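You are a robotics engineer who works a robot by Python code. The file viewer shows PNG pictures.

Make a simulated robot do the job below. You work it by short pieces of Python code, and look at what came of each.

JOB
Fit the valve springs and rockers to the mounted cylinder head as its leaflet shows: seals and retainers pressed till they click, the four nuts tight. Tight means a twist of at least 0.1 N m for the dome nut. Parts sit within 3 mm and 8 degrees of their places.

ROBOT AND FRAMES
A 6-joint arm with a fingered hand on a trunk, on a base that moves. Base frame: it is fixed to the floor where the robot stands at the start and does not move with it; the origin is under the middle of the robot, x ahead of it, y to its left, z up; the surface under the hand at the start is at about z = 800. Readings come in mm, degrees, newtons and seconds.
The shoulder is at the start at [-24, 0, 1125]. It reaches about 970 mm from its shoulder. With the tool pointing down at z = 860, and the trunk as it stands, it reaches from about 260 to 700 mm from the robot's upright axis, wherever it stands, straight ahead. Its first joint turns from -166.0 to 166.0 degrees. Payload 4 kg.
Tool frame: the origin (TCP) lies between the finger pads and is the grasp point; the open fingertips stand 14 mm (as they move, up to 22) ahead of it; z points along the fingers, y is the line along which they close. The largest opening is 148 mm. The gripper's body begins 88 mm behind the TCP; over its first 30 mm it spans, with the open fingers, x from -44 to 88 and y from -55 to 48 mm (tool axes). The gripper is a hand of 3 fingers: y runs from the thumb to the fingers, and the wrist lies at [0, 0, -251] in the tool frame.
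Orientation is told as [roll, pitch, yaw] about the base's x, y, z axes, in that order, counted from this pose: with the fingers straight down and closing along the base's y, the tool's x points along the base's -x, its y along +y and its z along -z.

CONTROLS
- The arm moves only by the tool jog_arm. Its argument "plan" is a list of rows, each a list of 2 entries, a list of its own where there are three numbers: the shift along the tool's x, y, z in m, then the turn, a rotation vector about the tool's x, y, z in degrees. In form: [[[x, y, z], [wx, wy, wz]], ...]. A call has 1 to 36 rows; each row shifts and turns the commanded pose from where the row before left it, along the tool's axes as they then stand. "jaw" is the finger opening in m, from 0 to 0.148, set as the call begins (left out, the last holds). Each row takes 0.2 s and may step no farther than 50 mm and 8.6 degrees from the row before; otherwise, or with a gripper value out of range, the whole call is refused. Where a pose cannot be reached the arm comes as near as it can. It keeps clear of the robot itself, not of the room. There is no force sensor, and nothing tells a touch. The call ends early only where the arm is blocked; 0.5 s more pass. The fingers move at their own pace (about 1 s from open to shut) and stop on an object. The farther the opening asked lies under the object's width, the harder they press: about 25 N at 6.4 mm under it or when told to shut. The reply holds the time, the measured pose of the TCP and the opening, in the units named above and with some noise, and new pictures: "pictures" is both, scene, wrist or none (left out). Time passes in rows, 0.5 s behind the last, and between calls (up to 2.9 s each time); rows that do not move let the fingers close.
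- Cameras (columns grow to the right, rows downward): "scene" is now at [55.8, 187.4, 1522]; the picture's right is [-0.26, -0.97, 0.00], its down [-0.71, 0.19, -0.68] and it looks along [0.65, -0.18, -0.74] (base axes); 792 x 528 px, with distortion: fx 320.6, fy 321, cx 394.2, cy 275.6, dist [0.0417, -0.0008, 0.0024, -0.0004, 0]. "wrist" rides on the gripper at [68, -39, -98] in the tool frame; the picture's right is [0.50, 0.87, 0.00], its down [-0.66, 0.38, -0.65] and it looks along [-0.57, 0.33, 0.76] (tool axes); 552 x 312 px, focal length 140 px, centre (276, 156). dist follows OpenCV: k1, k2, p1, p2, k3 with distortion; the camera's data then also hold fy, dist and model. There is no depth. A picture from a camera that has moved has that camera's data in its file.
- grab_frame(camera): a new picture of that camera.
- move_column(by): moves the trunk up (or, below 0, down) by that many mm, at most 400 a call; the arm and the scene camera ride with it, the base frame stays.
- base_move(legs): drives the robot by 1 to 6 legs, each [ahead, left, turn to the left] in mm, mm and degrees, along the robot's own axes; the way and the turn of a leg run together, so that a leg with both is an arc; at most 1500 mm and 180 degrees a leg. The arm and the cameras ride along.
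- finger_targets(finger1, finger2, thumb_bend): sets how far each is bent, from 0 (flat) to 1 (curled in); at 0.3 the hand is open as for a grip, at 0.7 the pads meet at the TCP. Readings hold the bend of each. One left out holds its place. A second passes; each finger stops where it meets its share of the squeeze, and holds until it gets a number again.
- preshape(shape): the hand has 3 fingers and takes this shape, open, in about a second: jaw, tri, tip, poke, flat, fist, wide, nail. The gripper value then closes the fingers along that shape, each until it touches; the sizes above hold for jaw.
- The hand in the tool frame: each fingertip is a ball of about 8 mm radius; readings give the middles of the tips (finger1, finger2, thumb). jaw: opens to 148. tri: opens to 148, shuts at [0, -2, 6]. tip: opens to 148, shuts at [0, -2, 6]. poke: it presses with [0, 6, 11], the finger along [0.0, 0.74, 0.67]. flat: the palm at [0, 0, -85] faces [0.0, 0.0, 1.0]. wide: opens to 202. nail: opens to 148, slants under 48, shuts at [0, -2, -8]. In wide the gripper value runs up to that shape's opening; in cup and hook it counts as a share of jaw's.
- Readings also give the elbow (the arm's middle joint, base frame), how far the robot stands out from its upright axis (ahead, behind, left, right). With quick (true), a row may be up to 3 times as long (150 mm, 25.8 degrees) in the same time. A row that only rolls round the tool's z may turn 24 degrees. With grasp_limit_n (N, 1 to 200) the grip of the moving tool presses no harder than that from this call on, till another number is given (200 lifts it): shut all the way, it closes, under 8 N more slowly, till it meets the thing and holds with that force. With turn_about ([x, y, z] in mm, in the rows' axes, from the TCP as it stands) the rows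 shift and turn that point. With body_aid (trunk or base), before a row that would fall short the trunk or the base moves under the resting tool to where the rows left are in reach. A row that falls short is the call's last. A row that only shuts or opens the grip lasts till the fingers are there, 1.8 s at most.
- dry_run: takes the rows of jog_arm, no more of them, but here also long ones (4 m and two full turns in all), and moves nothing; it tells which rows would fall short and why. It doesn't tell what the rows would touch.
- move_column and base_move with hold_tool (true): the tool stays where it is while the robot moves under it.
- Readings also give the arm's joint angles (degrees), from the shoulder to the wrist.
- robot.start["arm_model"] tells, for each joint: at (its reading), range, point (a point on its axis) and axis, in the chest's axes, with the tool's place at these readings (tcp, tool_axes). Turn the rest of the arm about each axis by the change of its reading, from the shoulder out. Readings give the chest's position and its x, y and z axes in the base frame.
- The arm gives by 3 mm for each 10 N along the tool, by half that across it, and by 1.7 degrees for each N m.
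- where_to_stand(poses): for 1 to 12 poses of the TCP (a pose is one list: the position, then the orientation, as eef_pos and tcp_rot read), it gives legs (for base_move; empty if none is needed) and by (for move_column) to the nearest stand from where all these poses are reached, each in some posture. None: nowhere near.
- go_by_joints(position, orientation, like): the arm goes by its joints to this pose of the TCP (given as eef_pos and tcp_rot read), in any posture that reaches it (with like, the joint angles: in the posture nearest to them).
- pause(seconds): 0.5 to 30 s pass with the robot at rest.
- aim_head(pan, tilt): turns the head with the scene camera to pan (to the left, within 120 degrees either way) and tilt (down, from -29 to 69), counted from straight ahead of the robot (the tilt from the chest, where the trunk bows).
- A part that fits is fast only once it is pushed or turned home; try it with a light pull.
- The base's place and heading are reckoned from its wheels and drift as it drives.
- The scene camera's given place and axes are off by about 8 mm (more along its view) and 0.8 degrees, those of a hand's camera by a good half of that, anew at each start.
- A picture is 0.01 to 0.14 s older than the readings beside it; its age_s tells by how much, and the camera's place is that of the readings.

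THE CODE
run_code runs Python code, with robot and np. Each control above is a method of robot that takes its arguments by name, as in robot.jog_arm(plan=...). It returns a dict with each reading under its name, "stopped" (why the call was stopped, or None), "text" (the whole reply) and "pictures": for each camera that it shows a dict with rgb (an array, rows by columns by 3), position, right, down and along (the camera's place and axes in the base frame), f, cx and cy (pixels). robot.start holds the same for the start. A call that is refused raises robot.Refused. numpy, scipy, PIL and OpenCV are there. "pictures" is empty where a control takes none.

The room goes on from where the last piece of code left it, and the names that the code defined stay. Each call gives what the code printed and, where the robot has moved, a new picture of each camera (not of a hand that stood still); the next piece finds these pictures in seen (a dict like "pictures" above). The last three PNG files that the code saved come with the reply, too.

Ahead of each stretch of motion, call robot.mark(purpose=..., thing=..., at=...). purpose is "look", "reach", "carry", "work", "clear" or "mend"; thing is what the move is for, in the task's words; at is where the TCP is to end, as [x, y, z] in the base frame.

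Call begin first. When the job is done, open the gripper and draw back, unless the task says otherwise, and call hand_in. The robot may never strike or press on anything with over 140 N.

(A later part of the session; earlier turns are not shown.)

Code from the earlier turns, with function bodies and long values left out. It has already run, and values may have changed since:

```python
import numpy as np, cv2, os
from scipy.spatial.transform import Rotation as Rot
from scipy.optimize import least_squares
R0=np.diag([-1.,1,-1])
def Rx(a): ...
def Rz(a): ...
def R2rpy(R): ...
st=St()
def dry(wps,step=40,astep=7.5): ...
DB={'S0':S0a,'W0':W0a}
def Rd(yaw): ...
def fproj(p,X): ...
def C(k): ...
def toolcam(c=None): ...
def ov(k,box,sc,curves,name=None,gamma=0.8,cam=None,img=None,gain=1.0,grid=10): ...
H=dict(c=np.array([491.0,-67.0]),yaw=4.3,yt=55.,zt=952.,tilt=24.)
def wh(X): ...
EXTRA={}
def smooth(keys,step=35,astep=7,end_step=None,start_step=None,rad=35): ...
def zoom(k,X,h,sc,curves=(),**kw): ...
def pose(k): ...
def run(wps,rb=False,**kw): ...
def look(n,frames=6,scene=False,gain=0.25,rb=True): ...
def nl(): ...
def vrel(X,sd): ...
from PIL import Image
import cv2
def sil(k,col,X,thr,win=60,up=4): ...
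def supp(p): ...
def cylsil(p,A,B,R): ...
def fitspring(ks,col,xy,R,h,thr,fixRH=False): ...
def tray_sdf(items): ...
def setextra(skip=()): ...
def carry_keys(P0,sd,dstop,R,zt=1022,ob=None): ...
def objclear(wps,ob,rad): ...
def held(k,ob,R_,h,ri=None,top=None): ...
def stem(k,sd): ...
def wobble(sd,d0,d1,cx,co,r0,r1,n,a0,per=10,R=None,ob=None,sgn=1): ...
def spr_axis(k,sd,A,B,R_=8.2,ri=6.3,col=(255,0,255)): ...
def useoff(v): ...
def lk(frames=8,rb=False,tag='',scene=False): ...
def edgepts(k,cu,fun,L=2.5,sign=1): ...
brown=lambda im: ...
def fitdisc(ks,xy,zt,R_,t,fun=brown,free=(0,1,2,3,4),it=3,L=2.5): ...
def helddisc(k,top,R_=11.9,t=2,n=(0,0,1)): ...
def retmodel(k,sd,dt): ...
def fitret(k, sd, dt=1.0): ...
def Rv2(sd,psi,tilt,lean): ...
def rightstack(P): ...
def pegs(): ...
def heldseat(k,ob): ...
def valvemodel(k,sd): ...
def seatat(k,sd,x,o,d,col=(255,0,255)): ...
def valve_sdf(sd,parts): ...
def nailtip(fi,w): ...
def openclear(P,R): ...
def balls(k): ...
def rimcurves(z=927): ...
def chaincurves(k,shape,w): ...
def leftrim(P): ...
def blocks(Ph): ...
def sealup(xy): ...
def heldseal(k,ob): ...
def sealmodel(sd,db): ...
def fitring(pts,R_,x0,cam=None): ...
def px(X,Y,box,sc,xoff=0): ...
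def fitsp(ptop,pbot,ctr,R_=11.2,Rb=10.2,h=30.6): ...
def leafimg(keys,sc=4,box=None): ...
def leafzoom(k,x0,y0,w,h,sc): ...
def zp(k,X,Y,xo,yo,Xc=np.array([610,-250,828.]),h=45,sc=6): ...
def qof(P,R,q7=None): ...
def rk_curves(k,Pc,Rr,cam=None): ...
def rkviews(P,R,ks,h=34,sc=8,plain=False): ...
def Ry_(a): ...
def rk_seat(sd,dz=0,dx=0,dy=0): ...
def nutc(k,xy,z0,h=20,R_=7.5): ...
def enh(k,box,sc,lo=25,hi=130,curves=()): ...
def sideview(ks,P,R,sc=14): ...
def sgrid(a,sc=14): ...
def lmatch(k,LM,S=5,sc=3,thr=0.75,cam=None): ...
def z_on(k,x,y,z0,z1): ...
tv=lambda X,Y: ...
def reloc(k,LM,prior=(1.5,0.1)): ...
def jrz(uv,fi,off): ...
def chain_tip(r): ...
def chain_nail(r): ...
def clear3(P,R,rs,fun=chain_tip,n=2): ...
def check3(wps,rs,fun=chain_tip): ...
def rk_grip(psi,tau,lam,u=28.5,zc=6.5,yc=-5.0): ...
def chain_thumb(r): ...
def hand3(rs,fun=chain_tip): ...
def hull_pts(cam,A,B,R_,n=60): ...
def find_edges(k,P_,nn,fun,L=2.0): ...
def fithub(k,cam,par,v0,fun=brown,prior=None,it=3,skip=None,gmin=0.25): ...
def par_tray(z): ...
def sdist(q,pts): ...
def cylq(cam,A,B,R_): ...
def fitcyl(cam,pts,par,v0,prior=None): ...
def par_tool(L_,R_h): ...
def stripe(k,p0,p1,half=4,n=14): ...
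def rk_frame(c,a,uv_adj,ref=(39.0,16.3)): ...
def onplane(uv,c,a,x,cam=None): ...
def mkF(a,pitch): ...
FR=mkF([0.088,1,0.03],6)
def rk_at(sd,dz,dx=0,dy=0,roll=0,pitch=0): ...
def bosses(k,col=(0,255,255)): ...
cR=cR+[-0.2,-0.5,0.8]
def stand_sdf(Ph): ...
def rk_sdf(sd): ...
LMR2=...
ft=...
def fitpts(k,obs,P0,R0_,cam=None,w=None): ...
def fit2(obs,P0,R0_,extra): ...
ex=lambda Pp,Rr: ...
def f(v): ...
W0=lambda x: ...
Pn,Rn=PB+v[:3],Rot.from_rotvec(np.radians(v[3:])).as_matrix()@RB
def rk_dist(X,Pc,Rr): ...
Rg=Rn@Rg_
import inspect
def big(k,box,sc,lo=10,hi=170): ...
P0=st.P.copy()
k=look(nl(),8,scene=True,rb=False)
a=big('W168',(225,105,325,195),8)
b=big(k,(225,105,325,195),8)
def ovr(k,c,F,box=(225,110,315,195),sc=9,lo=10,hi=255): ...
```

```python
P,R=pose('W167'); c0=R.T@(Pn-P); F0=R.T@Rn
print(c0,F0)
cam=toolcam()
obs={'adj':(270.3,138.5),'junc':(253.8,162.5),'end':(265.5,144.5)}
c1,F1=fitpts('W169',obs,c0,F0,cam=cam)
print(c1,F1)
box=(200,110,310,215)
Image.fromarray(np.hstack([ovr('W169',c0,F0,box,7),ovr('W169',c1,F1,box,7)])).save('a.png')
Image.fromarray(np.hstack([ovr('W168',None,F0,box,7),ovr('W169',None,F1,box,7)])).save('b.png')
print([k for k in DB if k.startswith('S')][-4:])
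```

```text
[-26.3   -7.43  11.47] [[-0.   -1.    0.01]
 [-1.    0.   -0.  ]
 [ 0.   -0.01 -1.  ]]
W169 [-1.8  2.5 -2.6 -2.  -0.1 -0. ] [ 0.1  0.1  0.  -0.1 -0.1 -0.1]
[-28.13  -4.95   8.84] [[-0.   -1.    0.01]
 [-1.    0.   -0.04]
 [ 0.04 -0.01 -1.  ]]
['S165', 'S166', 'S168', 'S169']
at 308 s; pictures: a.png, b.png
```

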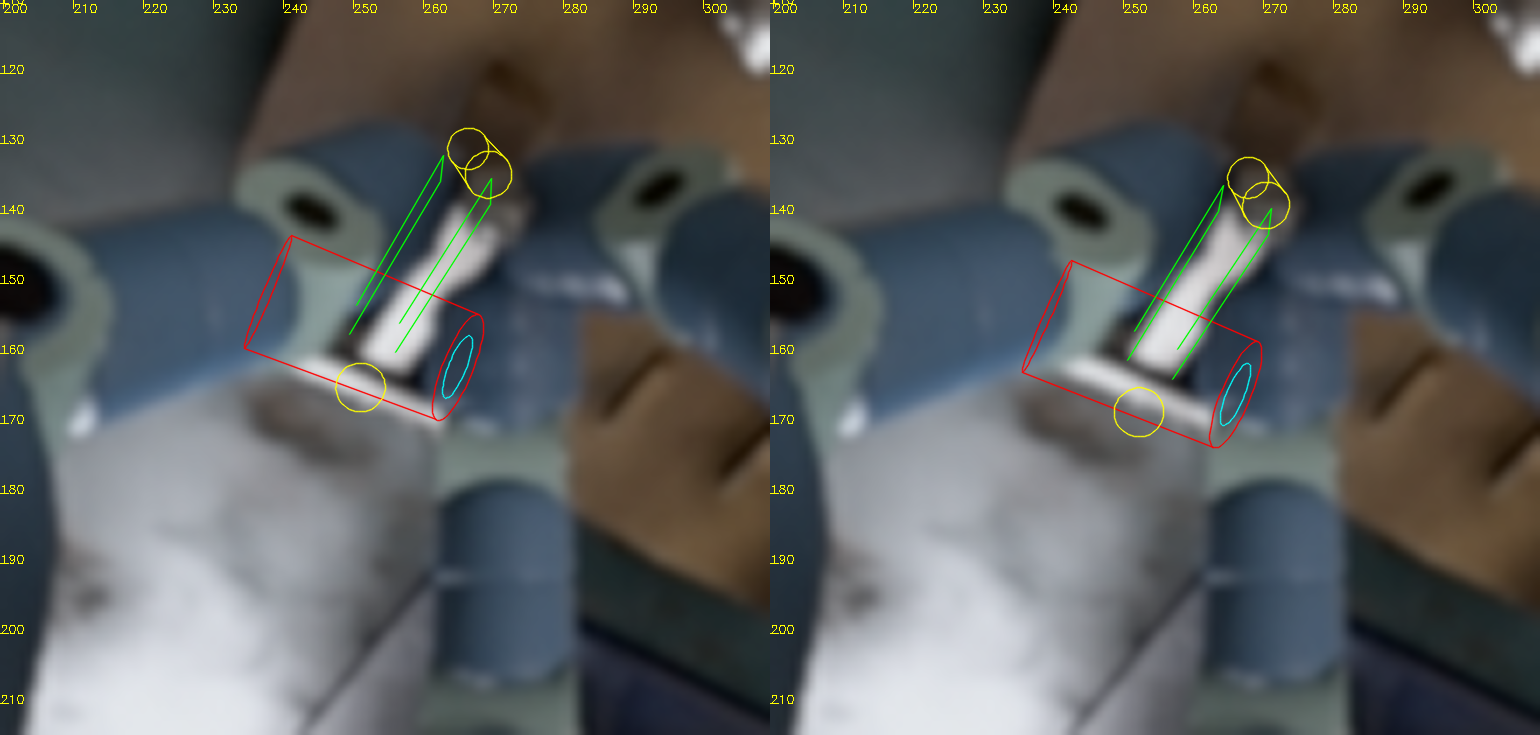

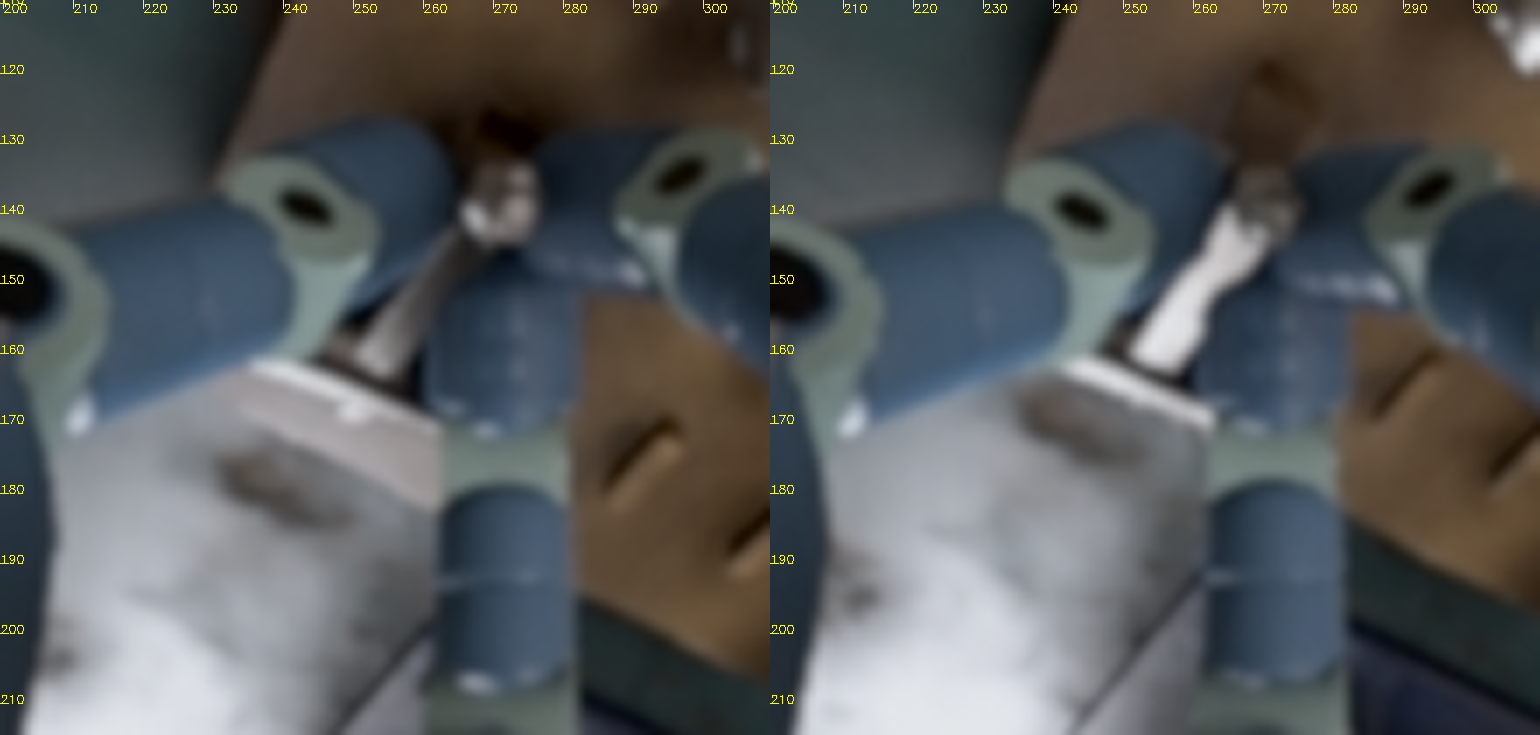

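```python
g=DB['W169']['f32'].mean(2)
from scipy.ndimage import map_coordinates
def prof(g,p0,p1,n,half,thr):
    p0,p1=np.array(p0,float),np.array(p1,float); d=(p1-p0)/np.linalg.norm(p1-p0); nn=np.array([-d[1],d[0]]); out=[]
    for t in np.linspace(0,1,n):
        c=p0+t*(p1-p0); s=np.linspace(-half,half,81); pts=c+s[:,None]*nn; v=map_coordinates(g,[pts[:,1],pts[:,0]],order=3)
        m=v>thr*v.max(); w=(v-thr*v.max())*m; out.append(np.r_[c+(w@s)/w.sum()*nn, m.sum()*(s[1]-s[0]), v.max()])
    return np.array(out)
sp=prof(g,(244,162.5),(260,169),9,3,0.85); print(sp.round(1))
ar=prof(g,(255,160),(266,143),10,6,0.6); print(ar.round(1))
print(np.degrees(np.arctan(np.polyfit(sp[:,0],sp[:,1],1)[0])))
g0=DB['W168']['f32'].mean(2); sp0=prof(g0,(238,162.5),(260,171),9,3,0.9); print(sp0.round(1)); print(np.degrees(np.arctan(np.polyfit(sp0[:,0],sp0[:,1],1)[0])))
P,R=pose('W169')
Image.fromarray(zoom('S169',P+R@c1,18,20,rk_curves('S169',P+R@c1,R@F1)) if True else 0).save('a.png')
```

```text
[[244.2 162.1   2.4 205.4]
 [246.2 162.8   2.3 209.8]
 [248.2 163.6   2.2 209.6]
 [250.2 164.5   2.2 206.2]
 [252.1 165.4   2.3 197.1]
 [254.1 166.2   2.1 183. ]
 [256.1 167.    2.  176.8]
 [258.1 168.    2.1 174.8]
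 [260.2 168.6   2.  179.8]]
[[254.7 159.8   6.5 219.1]
 [256.2 158.1   6.8 221.8]
 [257.5 156.2   7.2 222. ]
 [258.4 154.2   6.6 217.6]
 [259.3 152.1   5.4 215.2]
 [260.6 150.2   5.3 208.4]
 [262.3 148.7   5.6 197.9]
 [264.1 147.2   6.2 191.8]
 [265.3 145.2   7.1 188.1]
 [266.4 143.2   7.5 171.2]]
22.85549835069534
[[238.1 162.2   2.  190.6]
 [241.  162.9   2.  203.2]
 [243.7 164.    1.8 199.7]
 [246.5 165.1   1.8 199.7]
 [248.9 167.    4.  189.6]
 [251.6 168.2   3.5 184. ]
 [254.7 168.5   2.  157. ]
 [256.9 170.8   4.3 138.1]
 [259.6 171.9   4.3 137.1]]
24.93099028510396
at 308 s; pictures: a.png
```

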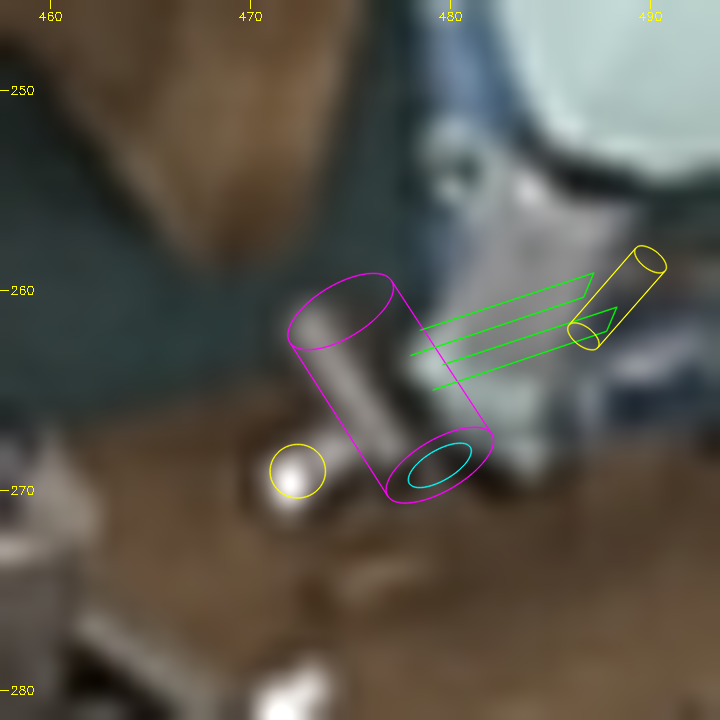

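```python
gs=DB['S169']['f32'].mean(2)
ss=prof(gs,(473.2,262),(476.5,267),5,1.6,0.75); print(ss.round(2))
camS=C('S169'); P,R=pose('W169')
def linedist(cam,A,B,pts):
    a,b=fproj(cam,np.array([A,B])); d=(b-a)/np.linalg.norm(b-a); return (pts-a)@np.array([-d[1],d[0]])
def resid(v,full=False):
    c=c1+v[:3]; F=Rot.from_rotvec(np.radians(v[3:6])).as_matrix()@F1; W=lambda p:c+np.array(p,float)@F.T
    r=[]
    r+=list(((fproj(cam,W([ft[n] for n in obs]))-np.array(list(obs.values())))/0.8).ravel())
    th=v[6]; s0=W([10,8.7*np.sin(th),8.7*np.cos(th)]); s1=W([-10,8.7*np.sin(th),8.7*np.cos(th)])
    r+=list(linedist(cam,s0,s1,sp[:,:2])/0.2)
    r+=list(linedist(cam,W([0,-5,7.8]),W([0,-34,8.8]),ar[[0,1,2,7,8,9],:2])/0.5)
    # contacts
    tips=np.array([[6.5,5.3,4.2],[-3.3,3.1,3.4],[0,-14.2,6.3]]); q=(tips-c)@F
    r+=[(q[1,0]+q[2,0])/2/0.7]
    Wb=lambda p:P+W(p)@R.T
    r+=list((fproj(camS,Wb([ft['pad']]))[0]-[472.1,269.4])/0.6)
    th=v[7]; r+=list(linedist(camS,Wb([10,8.7*np.sin(th),8.7*np.cos(th)]),Wb([-10,8.7*np.sin(th),8.7*np.cos(th)]),ss[:,:2])/0.2)
    r+=list(v[:3]/4)+list(v[3:6]/10)
    return (c,F,q) if full else np.array(r)
o=least_squares(resid,np.r_[np.zeros(6),0.1,0.3]); c2,F2,q=resid(o.x,True); print(o.x.round(2)); print(o.fun.round(1)); print(c2,F2,q)
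print(np.sqrt(np.diag(np.linalg.inv(o.jac.T@o.jac))).round(2))
Image.fromarray(ovr('W169',c2,F2,box,7)).save('a.png')
cR,FR=c2,F2
EXTRA.keys()
```

```text
[[473.15 262.03   2.08  96.71]
 [473.93 263.31   2.   100.1 ]
 [474.7  264.6    1.96 101.57]
 [475.32 265.98   2.32  99.09]
 [475.91 267.39   2.2  100.59]]
[-0.93 -0.32  1.4   0.58  0.25  1.59 -0.11  0.99]
[ 0.7  0.7 -0.4 -0.5  0.1  0.1  0.4 -0.5 -0.4 -0.4  0.4  0.2  0.1  0.6 -0.4 -0.4  0.   0.1  0.8  0.5 -0.1  1.2 -0.1 -1.3 -0.5 -0.6 -0.6  0.3  1.3 -0.2 -0.1  0.4  0.1
  0.   0.2]
[-29.05  -5.28  10.24] [[ 0.03 -1.    0.01]
 [-1.   -0.03 -0.03]
 [ 0.03 -0.01 -1.  ]] [[ -9.83 -35.78   5.97]
 [ -7.9  -25.92   6.77]
 [  9.55 -28.79   4.36]]
[1.2  0.51 1.2  1.12 2.09 0.8  0.1  0.17]
at 308 s; pictures: a.png
```

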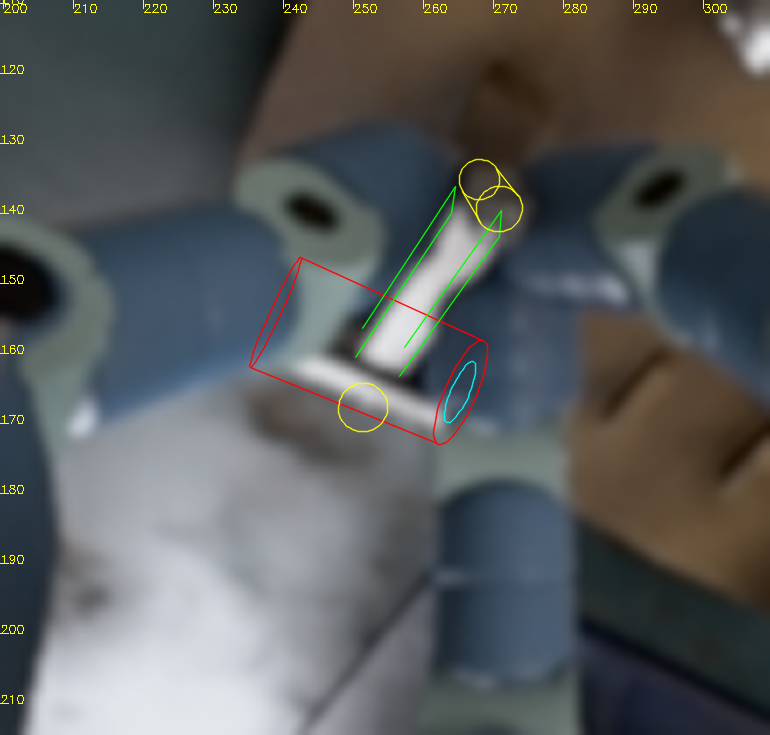

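```python
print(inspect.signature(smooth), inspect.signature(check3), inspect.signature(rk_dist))
Pt_,Rt_,_=rk_at(1,22); print(Pt_,R2rpy(Rt_))
def Rr_(yaw,r=0,p=0): return Rz(yaw)@Ry_(p)@Rx(r)@R0 if False else Rd(yaw)
keys=[(st.P.copy(),Rg),(np.array([622,-250,915.]),Rd(112)),(np.array([580,-195,1005.]),Rd(165)),(np.array([520,-85,1030.]),Rd(235)),(Pt_+[0,0,26],Rt_),(Pt_,Rt_)]
wps=smooth(keys,40,8,8,15)
print(len(wps))
for w in wps: print(w[0].round(1),np.round(R2rpy(w[1]),1))
check3(wps,(8.4,4.5,14.2),chain_tip)
dry(wps)
```

```text
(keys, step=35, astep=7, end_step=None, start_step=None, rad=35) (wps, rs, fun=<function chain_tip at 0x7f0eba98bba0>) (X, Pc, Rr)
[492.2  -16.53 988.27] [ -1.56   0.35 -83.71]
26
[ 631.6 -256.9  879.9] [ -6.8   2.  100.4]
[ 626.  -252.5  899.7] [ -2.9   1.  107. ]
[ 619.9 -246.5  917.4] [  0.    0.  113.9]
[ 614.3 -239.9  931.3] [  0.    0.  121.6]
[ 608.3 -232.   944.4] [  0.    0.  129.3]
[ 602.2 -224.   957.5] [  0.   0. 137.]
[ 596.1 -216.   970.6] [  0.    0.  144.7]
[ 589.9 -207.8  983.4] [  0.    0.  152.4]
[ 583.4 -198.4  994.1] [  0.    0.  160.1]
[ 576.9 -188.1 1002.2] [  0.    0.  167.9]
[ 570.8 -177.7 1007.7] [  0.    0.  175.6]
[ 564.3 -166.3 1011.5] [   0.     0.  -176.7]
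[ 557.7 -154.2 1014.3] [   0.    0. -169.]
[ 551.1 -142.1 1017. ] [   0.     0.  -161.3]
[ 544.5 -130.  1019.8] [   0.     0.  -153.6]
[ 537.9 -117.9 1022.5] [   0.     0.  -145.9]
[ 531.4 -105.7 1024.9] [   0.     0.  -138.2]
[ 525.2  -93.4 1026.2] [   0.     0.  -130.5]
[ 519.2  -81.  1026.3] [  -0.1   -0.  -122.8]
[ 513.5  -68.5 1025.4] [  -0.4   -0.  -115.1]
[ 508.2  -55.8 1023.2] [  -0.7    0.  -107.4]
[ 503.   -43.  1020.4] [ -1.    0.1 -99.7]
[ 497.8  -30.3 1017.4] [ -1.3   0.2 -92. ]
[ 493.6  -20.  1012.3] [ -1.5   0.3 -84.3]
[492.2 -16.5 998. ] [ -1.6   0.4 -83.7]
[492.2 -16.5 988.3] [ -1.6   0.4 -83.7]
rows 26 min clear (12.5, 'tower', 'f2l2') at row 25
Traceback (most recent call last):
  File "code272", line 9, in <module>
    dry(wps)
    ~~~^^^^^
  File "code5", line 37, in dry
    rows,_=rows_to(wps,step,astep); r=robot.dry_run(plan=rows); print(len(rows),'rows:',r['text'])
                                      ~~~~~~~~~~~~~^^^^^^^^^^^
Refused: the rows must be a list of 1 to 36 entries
at 308 s; pictures: none, as the robot has not moved
```

```python
useoff((2.0,-1.2,1.2))
keys[0]=(st.P.copy(),Rg)
wps=smooth(keys,40,8,8,15)
robot.mark(purpose="carry", thing="rocker", at=[float(x) for x in rk_at(1,2)[0]])
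r=run(wps)
k=lk(8,tag='L rocker above',scene=True)
P,R=pose(k); print('hub in H',wh(P+R@cR), 'axes',(Rz(-H['yaw'])@R@FR).round(3))
cv=rk_curves(k,P+R@cR,R@FR)+bosses(k)
Image.fromarray(ov(k,(195,115,315,215),8,cv)).save('a.png')
Image.fromarray(ov(k,(195,115,315,215),8,[])).save('b.png')
ks='S'+k[1:]
Image.fromarray(zoom(ks,P+R@cR,22,18,rk_curves(ks,P+R@cR,R@FR))).save('c.png')
```

```text
t 313.5 pos [491.3, -18.6, 989.3] rot [-1.5, 0.5, -83.8] w 8.4 stop None | err [-0.9  -2.07  1.03] aerr [ 0.15 -0.05 -0.09] | q [2.3, 24.1, 0.0, 96.7, 0.8, 53.2, -8.8]
  tips [[5.1, 5.6, 4.6], [-5.7, 2.3, 5.2], [0.0, -14.2, 6.3]] [0.71, 0.71, 0.66]
  loc W170 [ 0.52 -0.3  -0.36  0.01  0.05 -0.02] n {'rim': 2, 'table': 69, 'leaf': 27} med 0.19 sd [0.26 0.25 0.28]
  true [491.29 -16.87 988.76] true-cmd [-0.91 -0.33  0.49] [ 0.25  0.02 -0.19]
  raw offset [ 1.09 -1.53  1.69] L rocker above
hub in H [ -1.03  22.61 978.36] axes [[-1. -0. -0.]
 [ 0. -1. -0.]
 [-0. -0.  1.]]
at 313 s; pictures: scene, wrist, a.png, b.png, c.png
```

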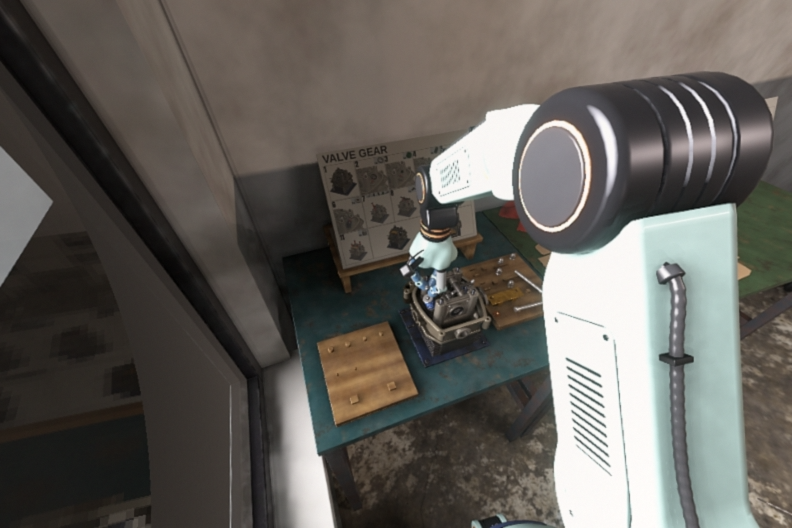

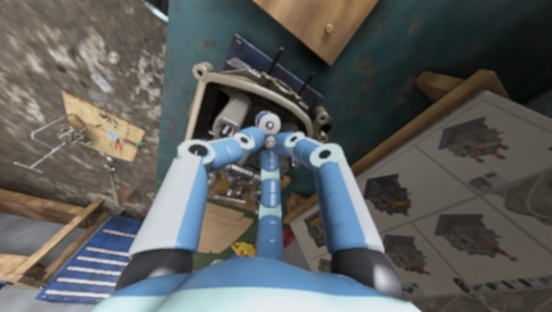

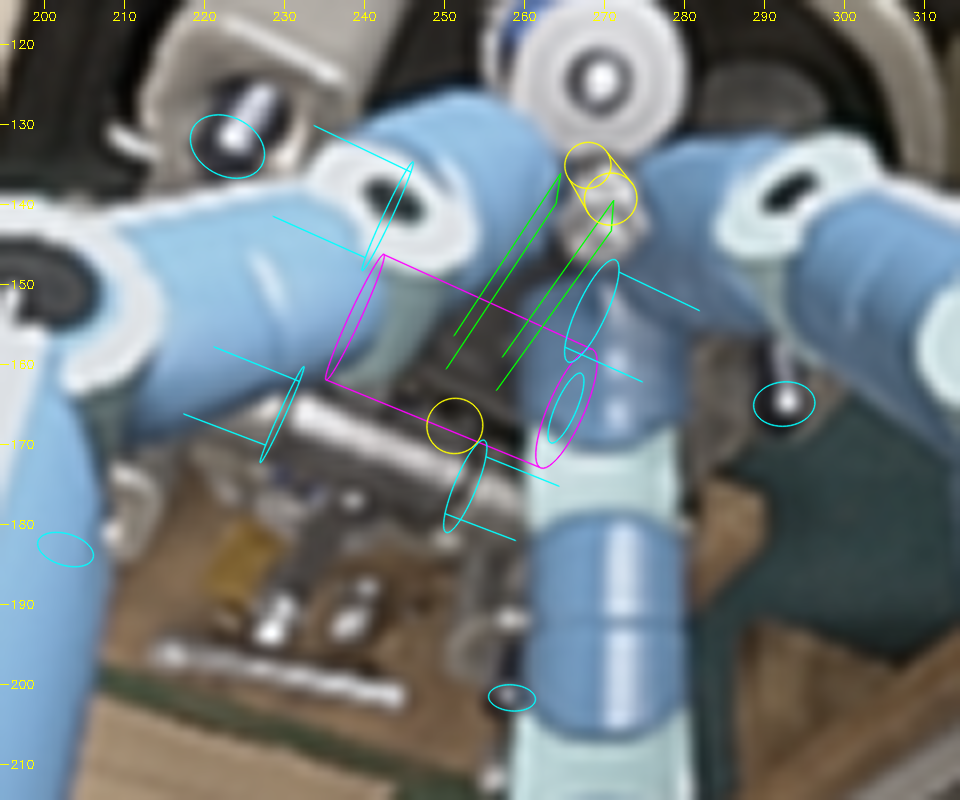

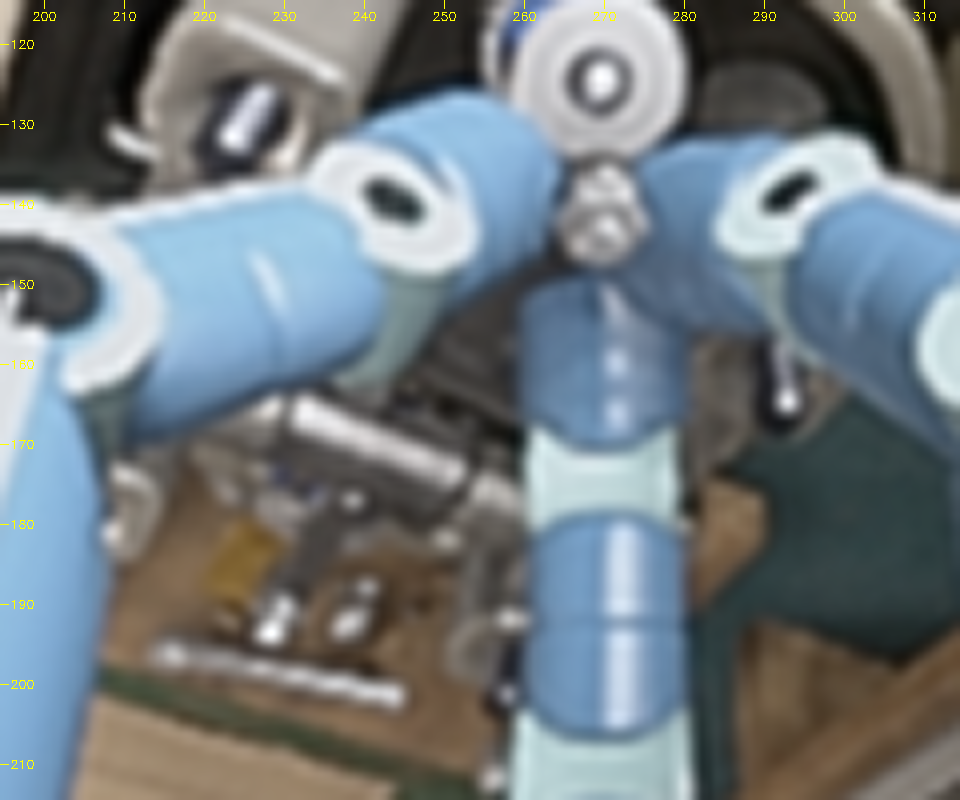

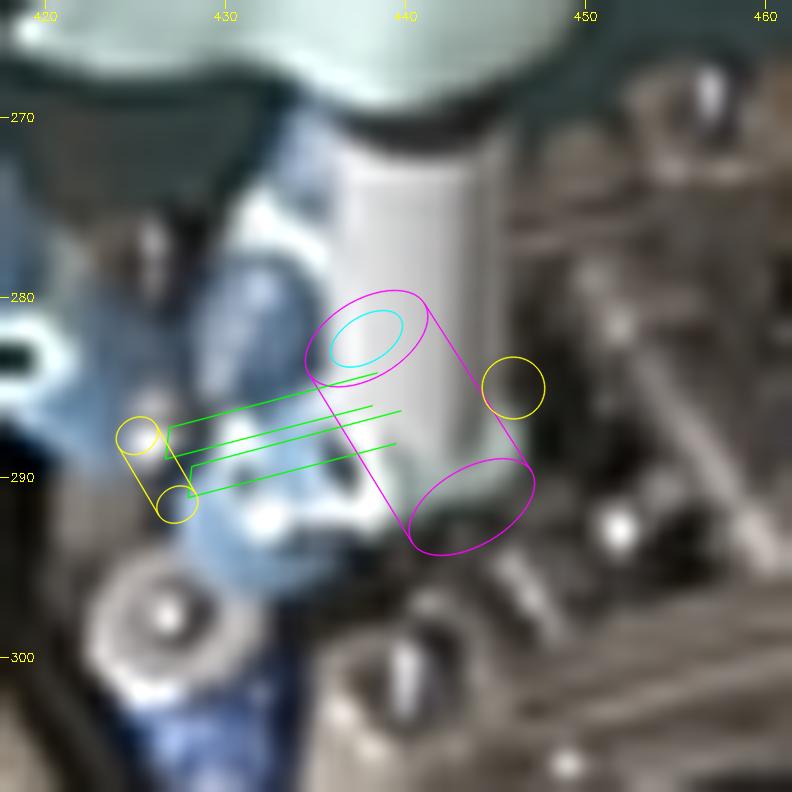

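```python
k=look(nl(),16,scene=True,rb=False)
box=(225,120,295,190)
Image.fromarray(np.hstack([ovr(k,None,None,box,11,20,130),ovr(k,None,None,box,11,10,255)])).save('a.png')
ks='S'+k[1:]
Image.fromarray(zoom(ks,P+R@cR,22,18,[],gamma=0.7,gain=1.3)).save('c.png')
```

```text
loc W171 [ 0.5  -0.33 -0.36  0.02  0.05 -0.01] n {'rim': 2, 'table': 70, 'leaf': 27} med 0.2 sd [0.26 0.25 0.28]
  true [491.29 -16.89 988.76] true-cmd [-0.91 -0.36  0.48] [ 0.25  0.02 -0.18]
at 313 s; pictures: a.png, c.png
```

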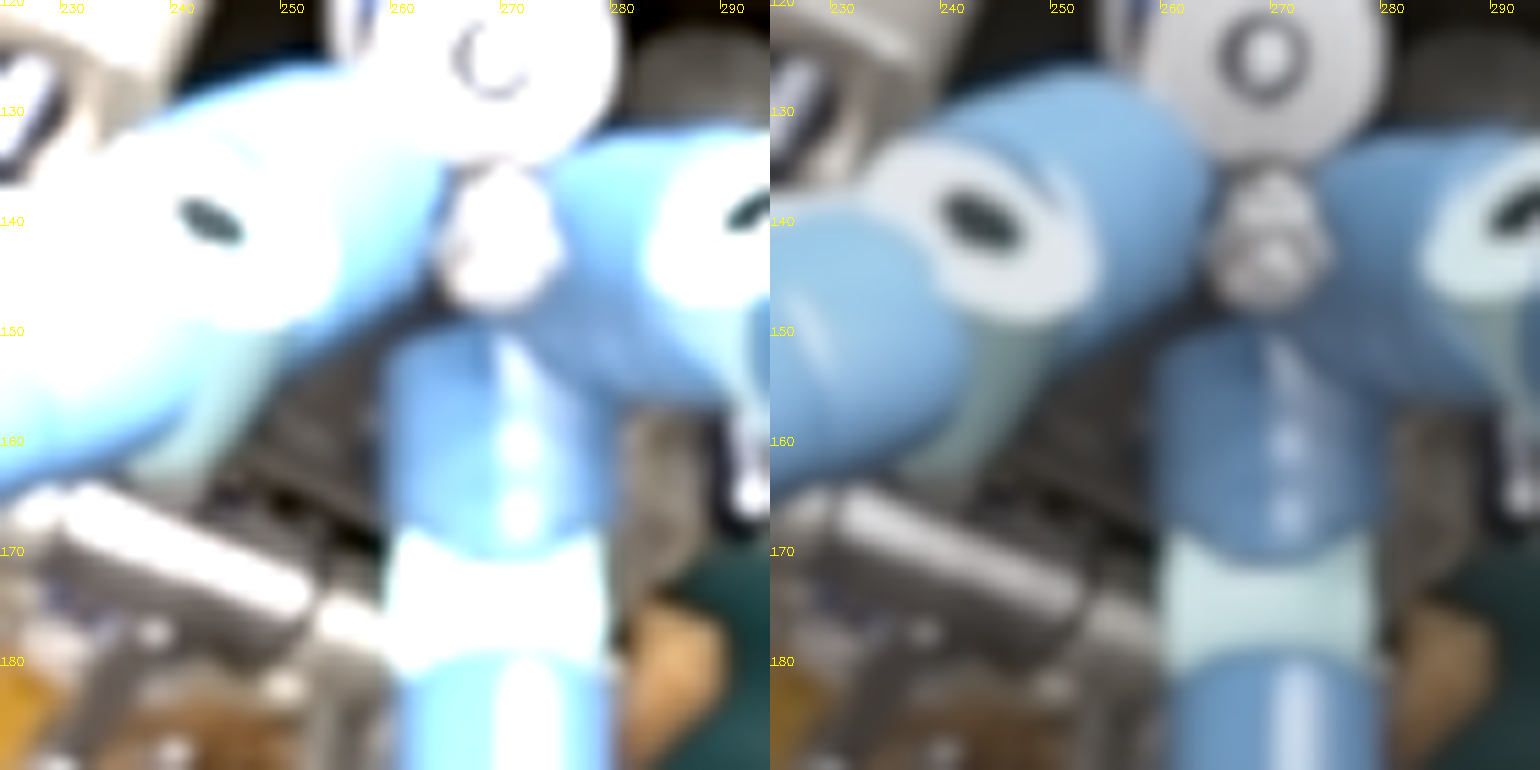

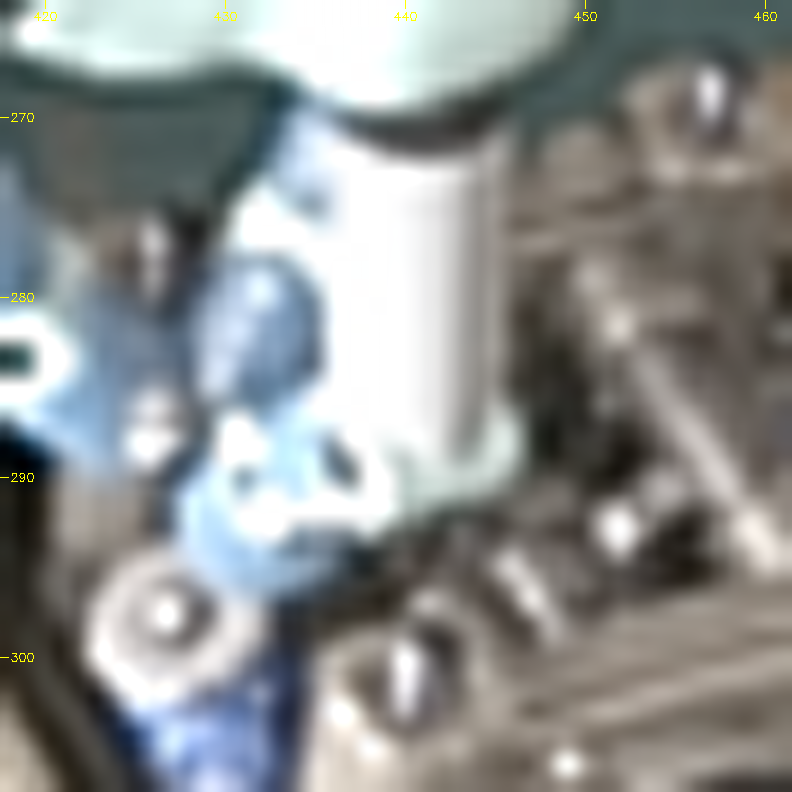

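```python
def sag(th,c=c2,F=F2,piv=(0,-28.5,5.5)):
    p=c+F@np.array(piv); Fn=F@Rx(-th); return p-Fn@np.array(piv),Fn
print(sag(20))
box=(228,125,285,180)
ims=[ovr(k,*sag(t),box,9,25,110) for t in (10,20,30)]
ims2=[ovr(k,None,None,box,9,35,85),ovr(k,*sag(20),box,9,10,255),ovr(k,*sag(30),box,9,10,255)]
Image.fromarray(np.vstack([np.hstack(ims),np.hstack(ims2)])).save('a.png')
```

```text
(array([-25.51,  -4.93,  19.67]), array([[ 0.03, -0.94, -0.34],
       [-1.  , -0.01, -0.03],
       [ 0.03,  0.34, -0.94]]))
at 313 s; pictures: a.png
```

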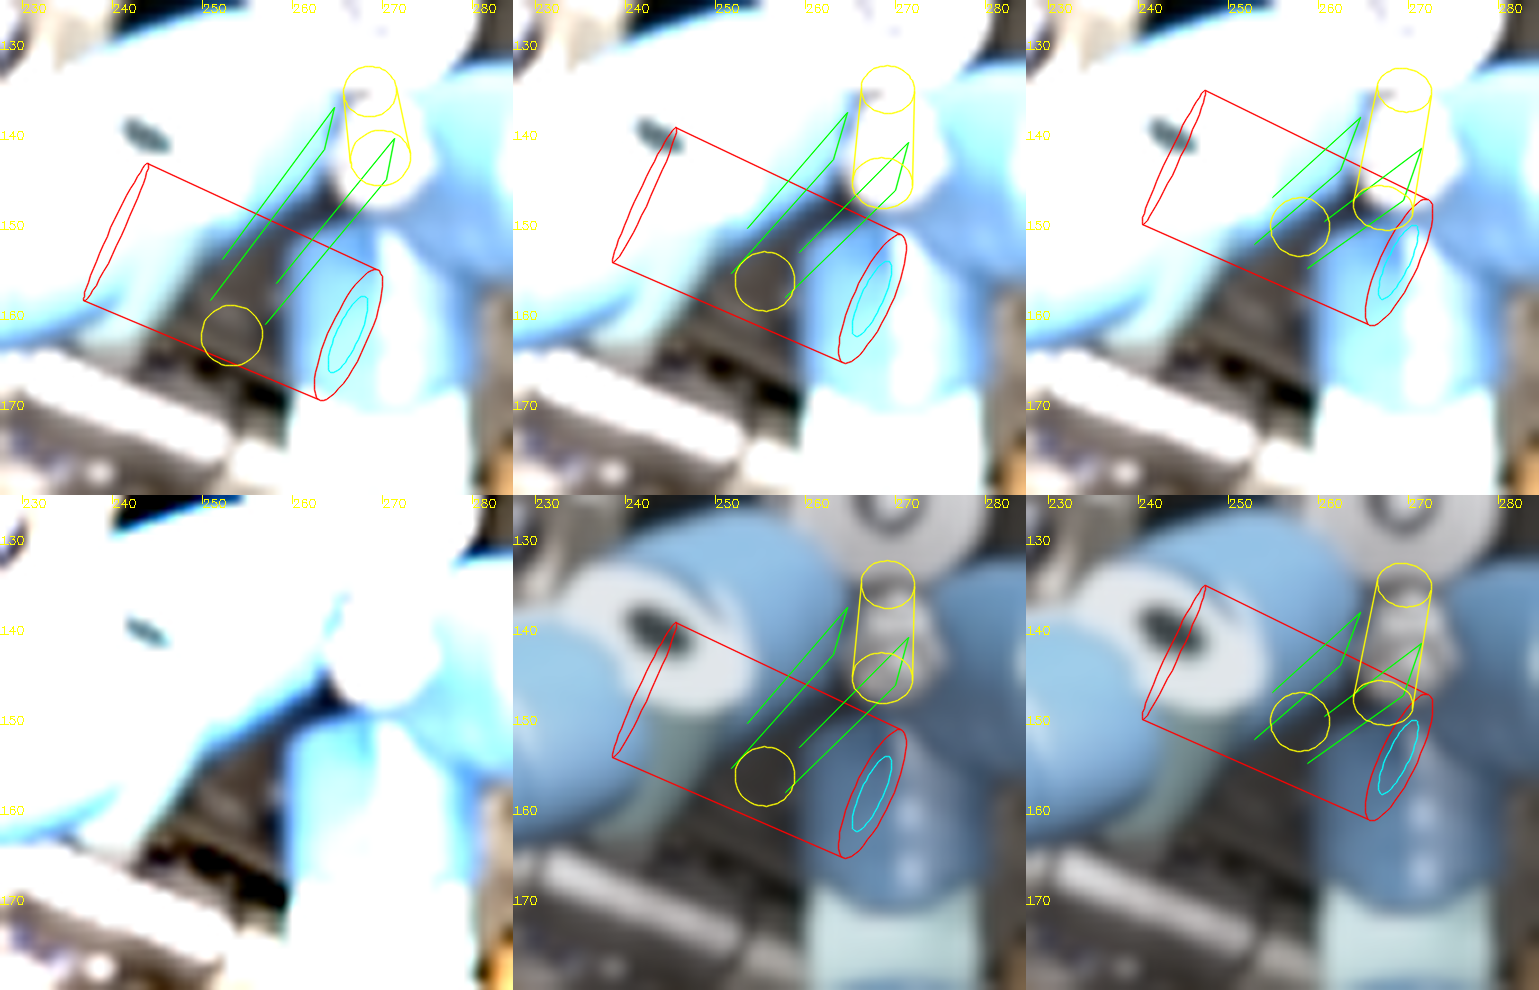

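```python
cR,FR=sag(12.5)
P,R=pose(k); print('hub now',wh(P+R@cR))
useoff((1.1,-1.5,1.7))
tg=rk_at(1,16.5); print(tg[0],R2rpy(tg[1]))
for dz in (16.5,8,0):
    w=rk_at(1,dz); print(dz,clear3(w[0],w[1],(7.5,6,14.2),chain_tip))
mid=((st.P+tg[0])/2,Rot.from_rotvec(0.5*Rot.from_matrix(tg[1]@st.R.T).as_rotvec()).as_matrix()@st.R,50)
r=run([mid,tg])
k=lk(12,tag='L rocker level',scene=True)
P,R=pose(k); print('hub in H',wh(P+R@cR), 'axes',(Rz(-H['yaw'])@R@FR).round(3))
cv=rk_curves(k,P+R@cR,R@FR)+bosses(k)
Image.fromarray(ov(k,(215,115,305,195),10,cv)).save('a.png')
box=(225,120,295,190)
Image.fromarray(np.hstack([ovr(k,None,None,box,11,20,130),ovr(k,None,None,box,11,10,255)])).save('b.png')
ks='S'+k[1:]
Image.fromarray(np.hstack([zoom(ks,P+R@cR,22,18,rk_curves(ks,P+R@cR,R@FR)),zoom(ks,P+R@cR,22,18,[])])).save('c.png')
```

```text
hub now [ -1.02  24.47 972.33]
[492.12 -15.52 982.52] [ -1.89 -12.14 -83.68]
16.5 [(10.0, 'tower', 'f2l2'), (11.9, 'stud', 'f1l2')]
8 [(6.0, 'tower', 'f1l2'), (6.9, 'Lv', 'f1l2')]
0 [(-0.9, 'Lv', 'f1l2'), (1.6, 'tower', 'f1l2')]
t 314.3 pos [493.4, -15.9, 981.8] rot [-1.9, -12.2, -84.0] w 8.3 stop None | err [ 1.28 -0.38 -0.72] aerr [-0.06  0.01 -0.32] | q [-4.3, 24.9, 0.0, 97.8, -16.2, 52.5, 8.6]
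  tips [[5.1, 5.6, 4.6], [-5.7, 2.3, 5.2], [0.0, -14.2, 6.3]] [0.71, 0.71, 0.66]
  loc W172 [-1.64  1.05 -0.63  0.07  0.09  0.02] n {'rim': 2, 'table': 48, 'leaf': 20} med 0.16 sd [0.24 0.26 0.27]
  true [491.21 -13.88 981.67] true-cmd [-0.91  1.64 -0.86] [ 0.01  0.14 -0.17]
  raw offset [0.19 0.14 0.84] L rocker level
hub in H [ -0.88  24.53 971.64] axes [[-1. -0.  0.]
 [ 0. -1. -0.]
 [ 0. -0.  1.]]
at 314 s; pictures: scene, wrist, a.png, b.png, c.png
```

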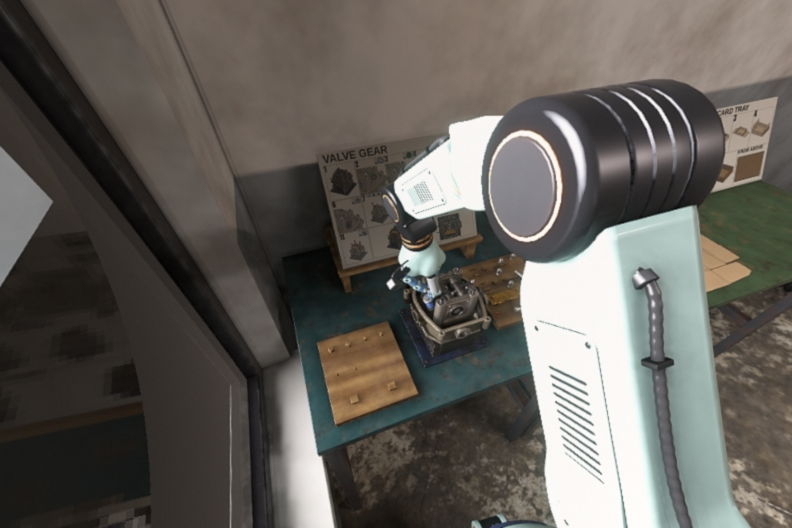

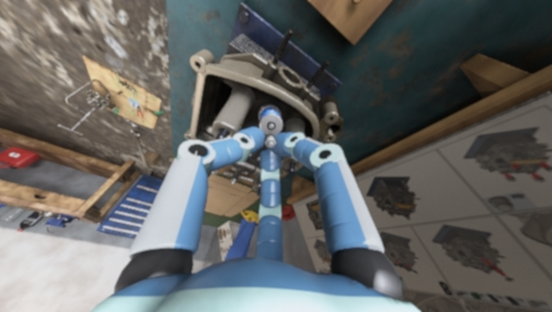

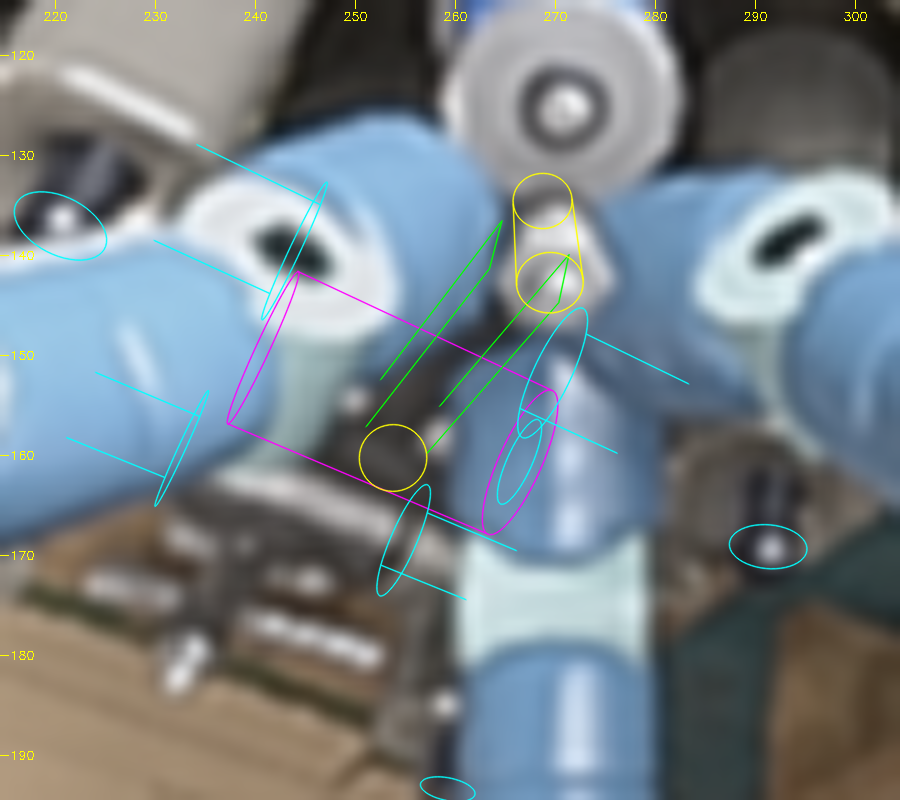

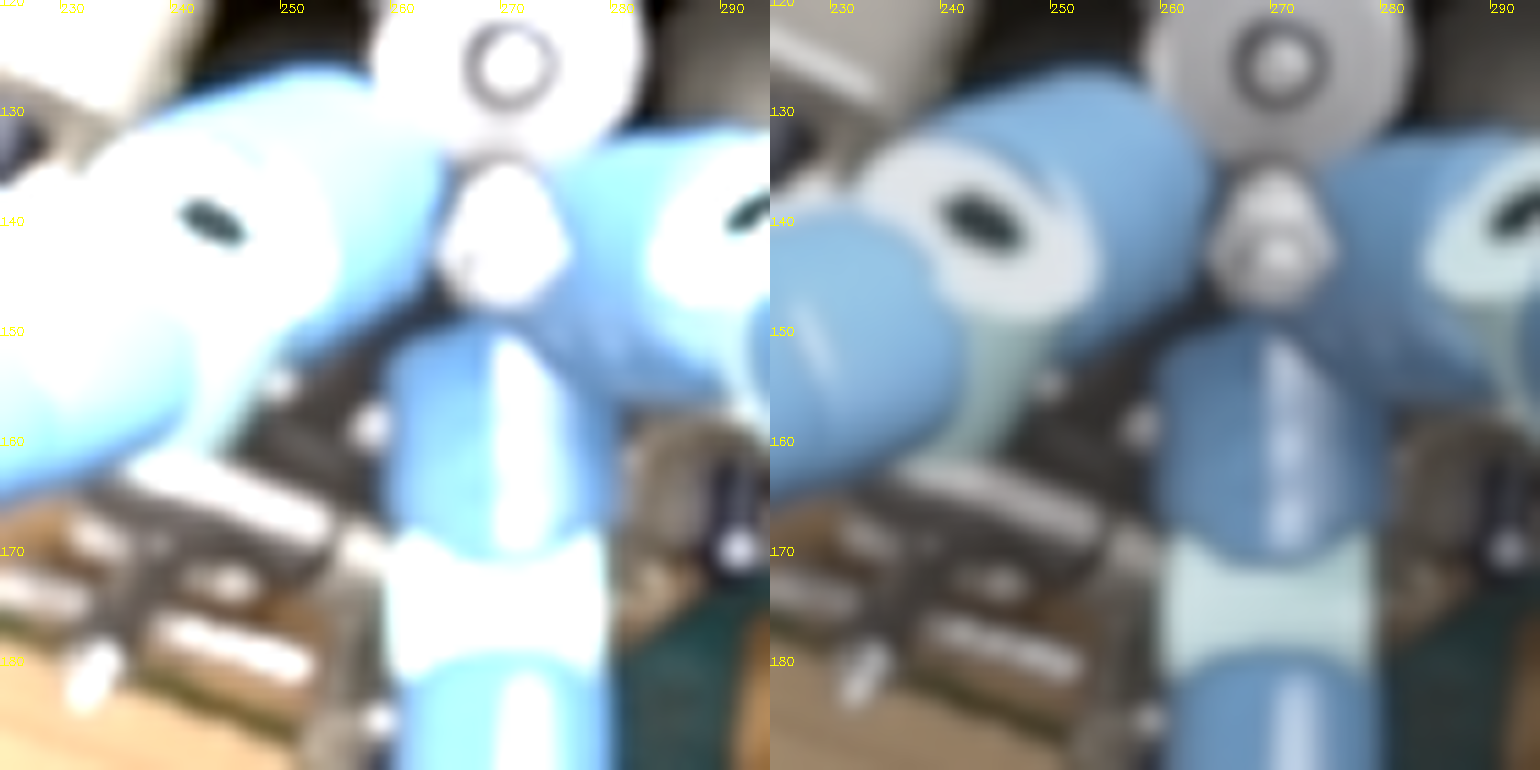

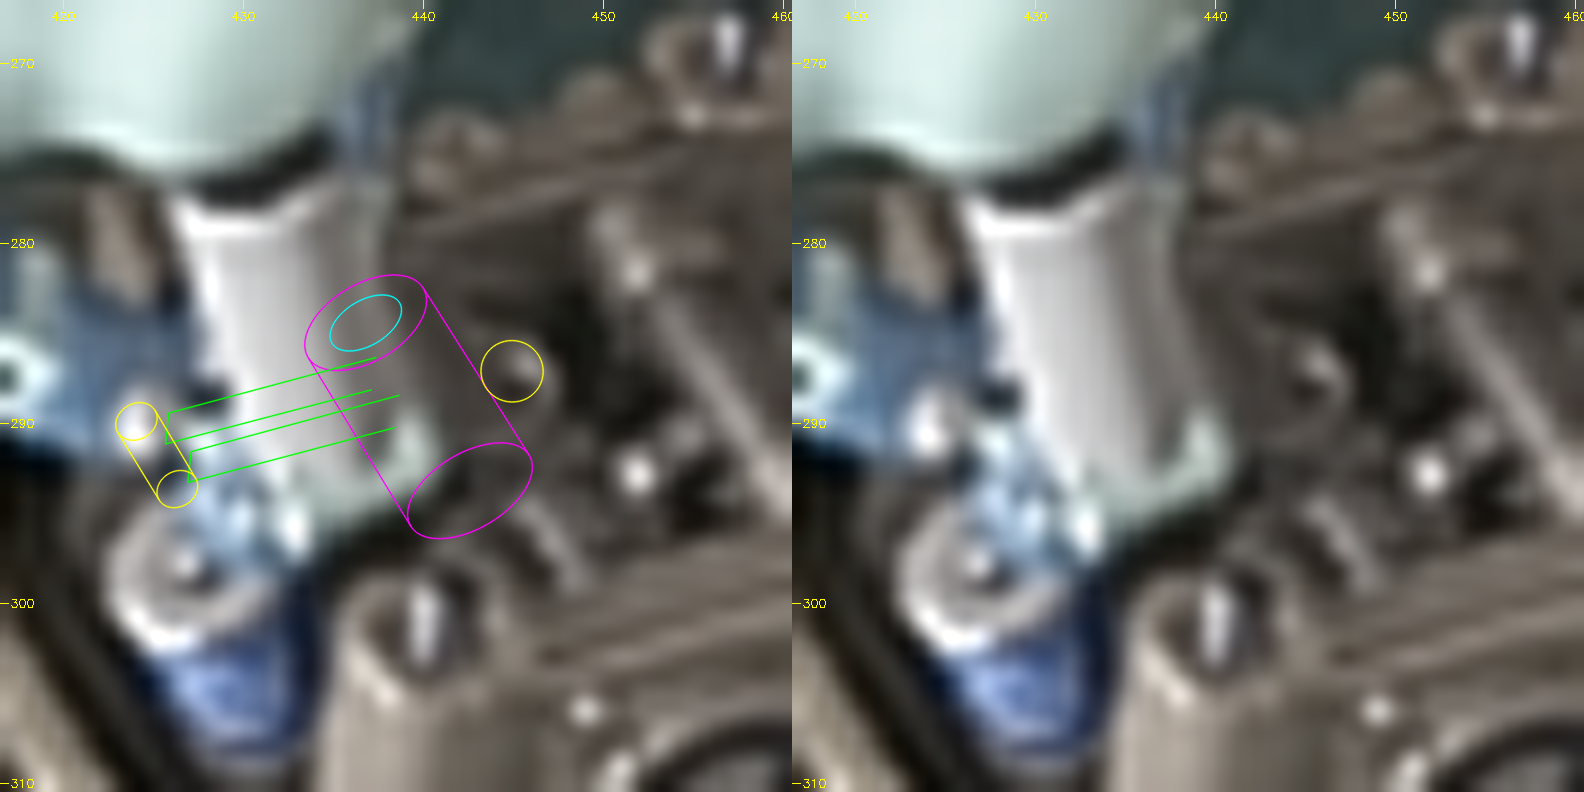

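```python
useoff((0.19,0.14,0.84))
r=run([rk_at(1,15.5,0.3),rk_at(1,12,0.3),rk_at(1,8.5,0.3)])
def rkshow():
    global k
    k=lk(12,tag='L rocker',scene=True)
    P,R=pose(k); print('hub in H',wh(P+R@cR), 'axes',(Rz(-H['yaw'])@R@FR).round(3))
    cv=rk_curves(k,P+R@cR,R@FR)+bosses(k)
    Image.fromarray(ov(k,(215,115,305,195),10,cv)).save('a.png')
    box=(225,120,295,190)
    Image.fromarray(np.hstack([ovr(k,None,None,box,11,20,130),ovr(k,None,None,box,11,10,255)])).save('b.png')
    ks='S'+k[1:]
    Image.fromarray(np.hstack([zoom(ks,P+R@cR,22,18,rk_curves(ks,P+R@cR,R@FR)),zoom(ks,P+R@cR,22,18,[],gamma=0.6)])).save('c.png')
rkshow()
```

```text
t 315.2 pos [493.3, -18.4, 974.6] rot [-2.0, -12.2, -83.8] w 8.1 stop None | err [ 0.88 -2.91  0.08] aerr [-0.07  0.1  -0.14] | q [-4.0, 25.6, 0.0, 97.9, -16.4, 51.7, 8.6]
  tips [[5.1, 5.6, 4.6], [-5.7, 2.3, 5.2], [0.0, -14.2, 6.3]] [0.71, 0.71, 0.66]
  loc W173 [ 0.54 -0.32  0.56  0.09  0.02 -0.01] n {'rim': 2, 'table': 47, 'leaf': 18} med 0.15 sd [0.25 0.27 0.28]
  true [492.29 -16.64 975.44] true-cmd [-0.13 -1.15  0.92] [ 0.01  0.15 -0.29]
  raw offset [ 0.06 -1.01  1.76] L rocker
hub in H [ -0.1   21.69 965.42] axes [[-1.   -0.01  0.  ]
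 [ 0.01 -1.   -0.  ]
 [ 0.   -0.    1.  ]]
at 315 s; pictures: scene, wrist, a.png, b.png, c.png
```

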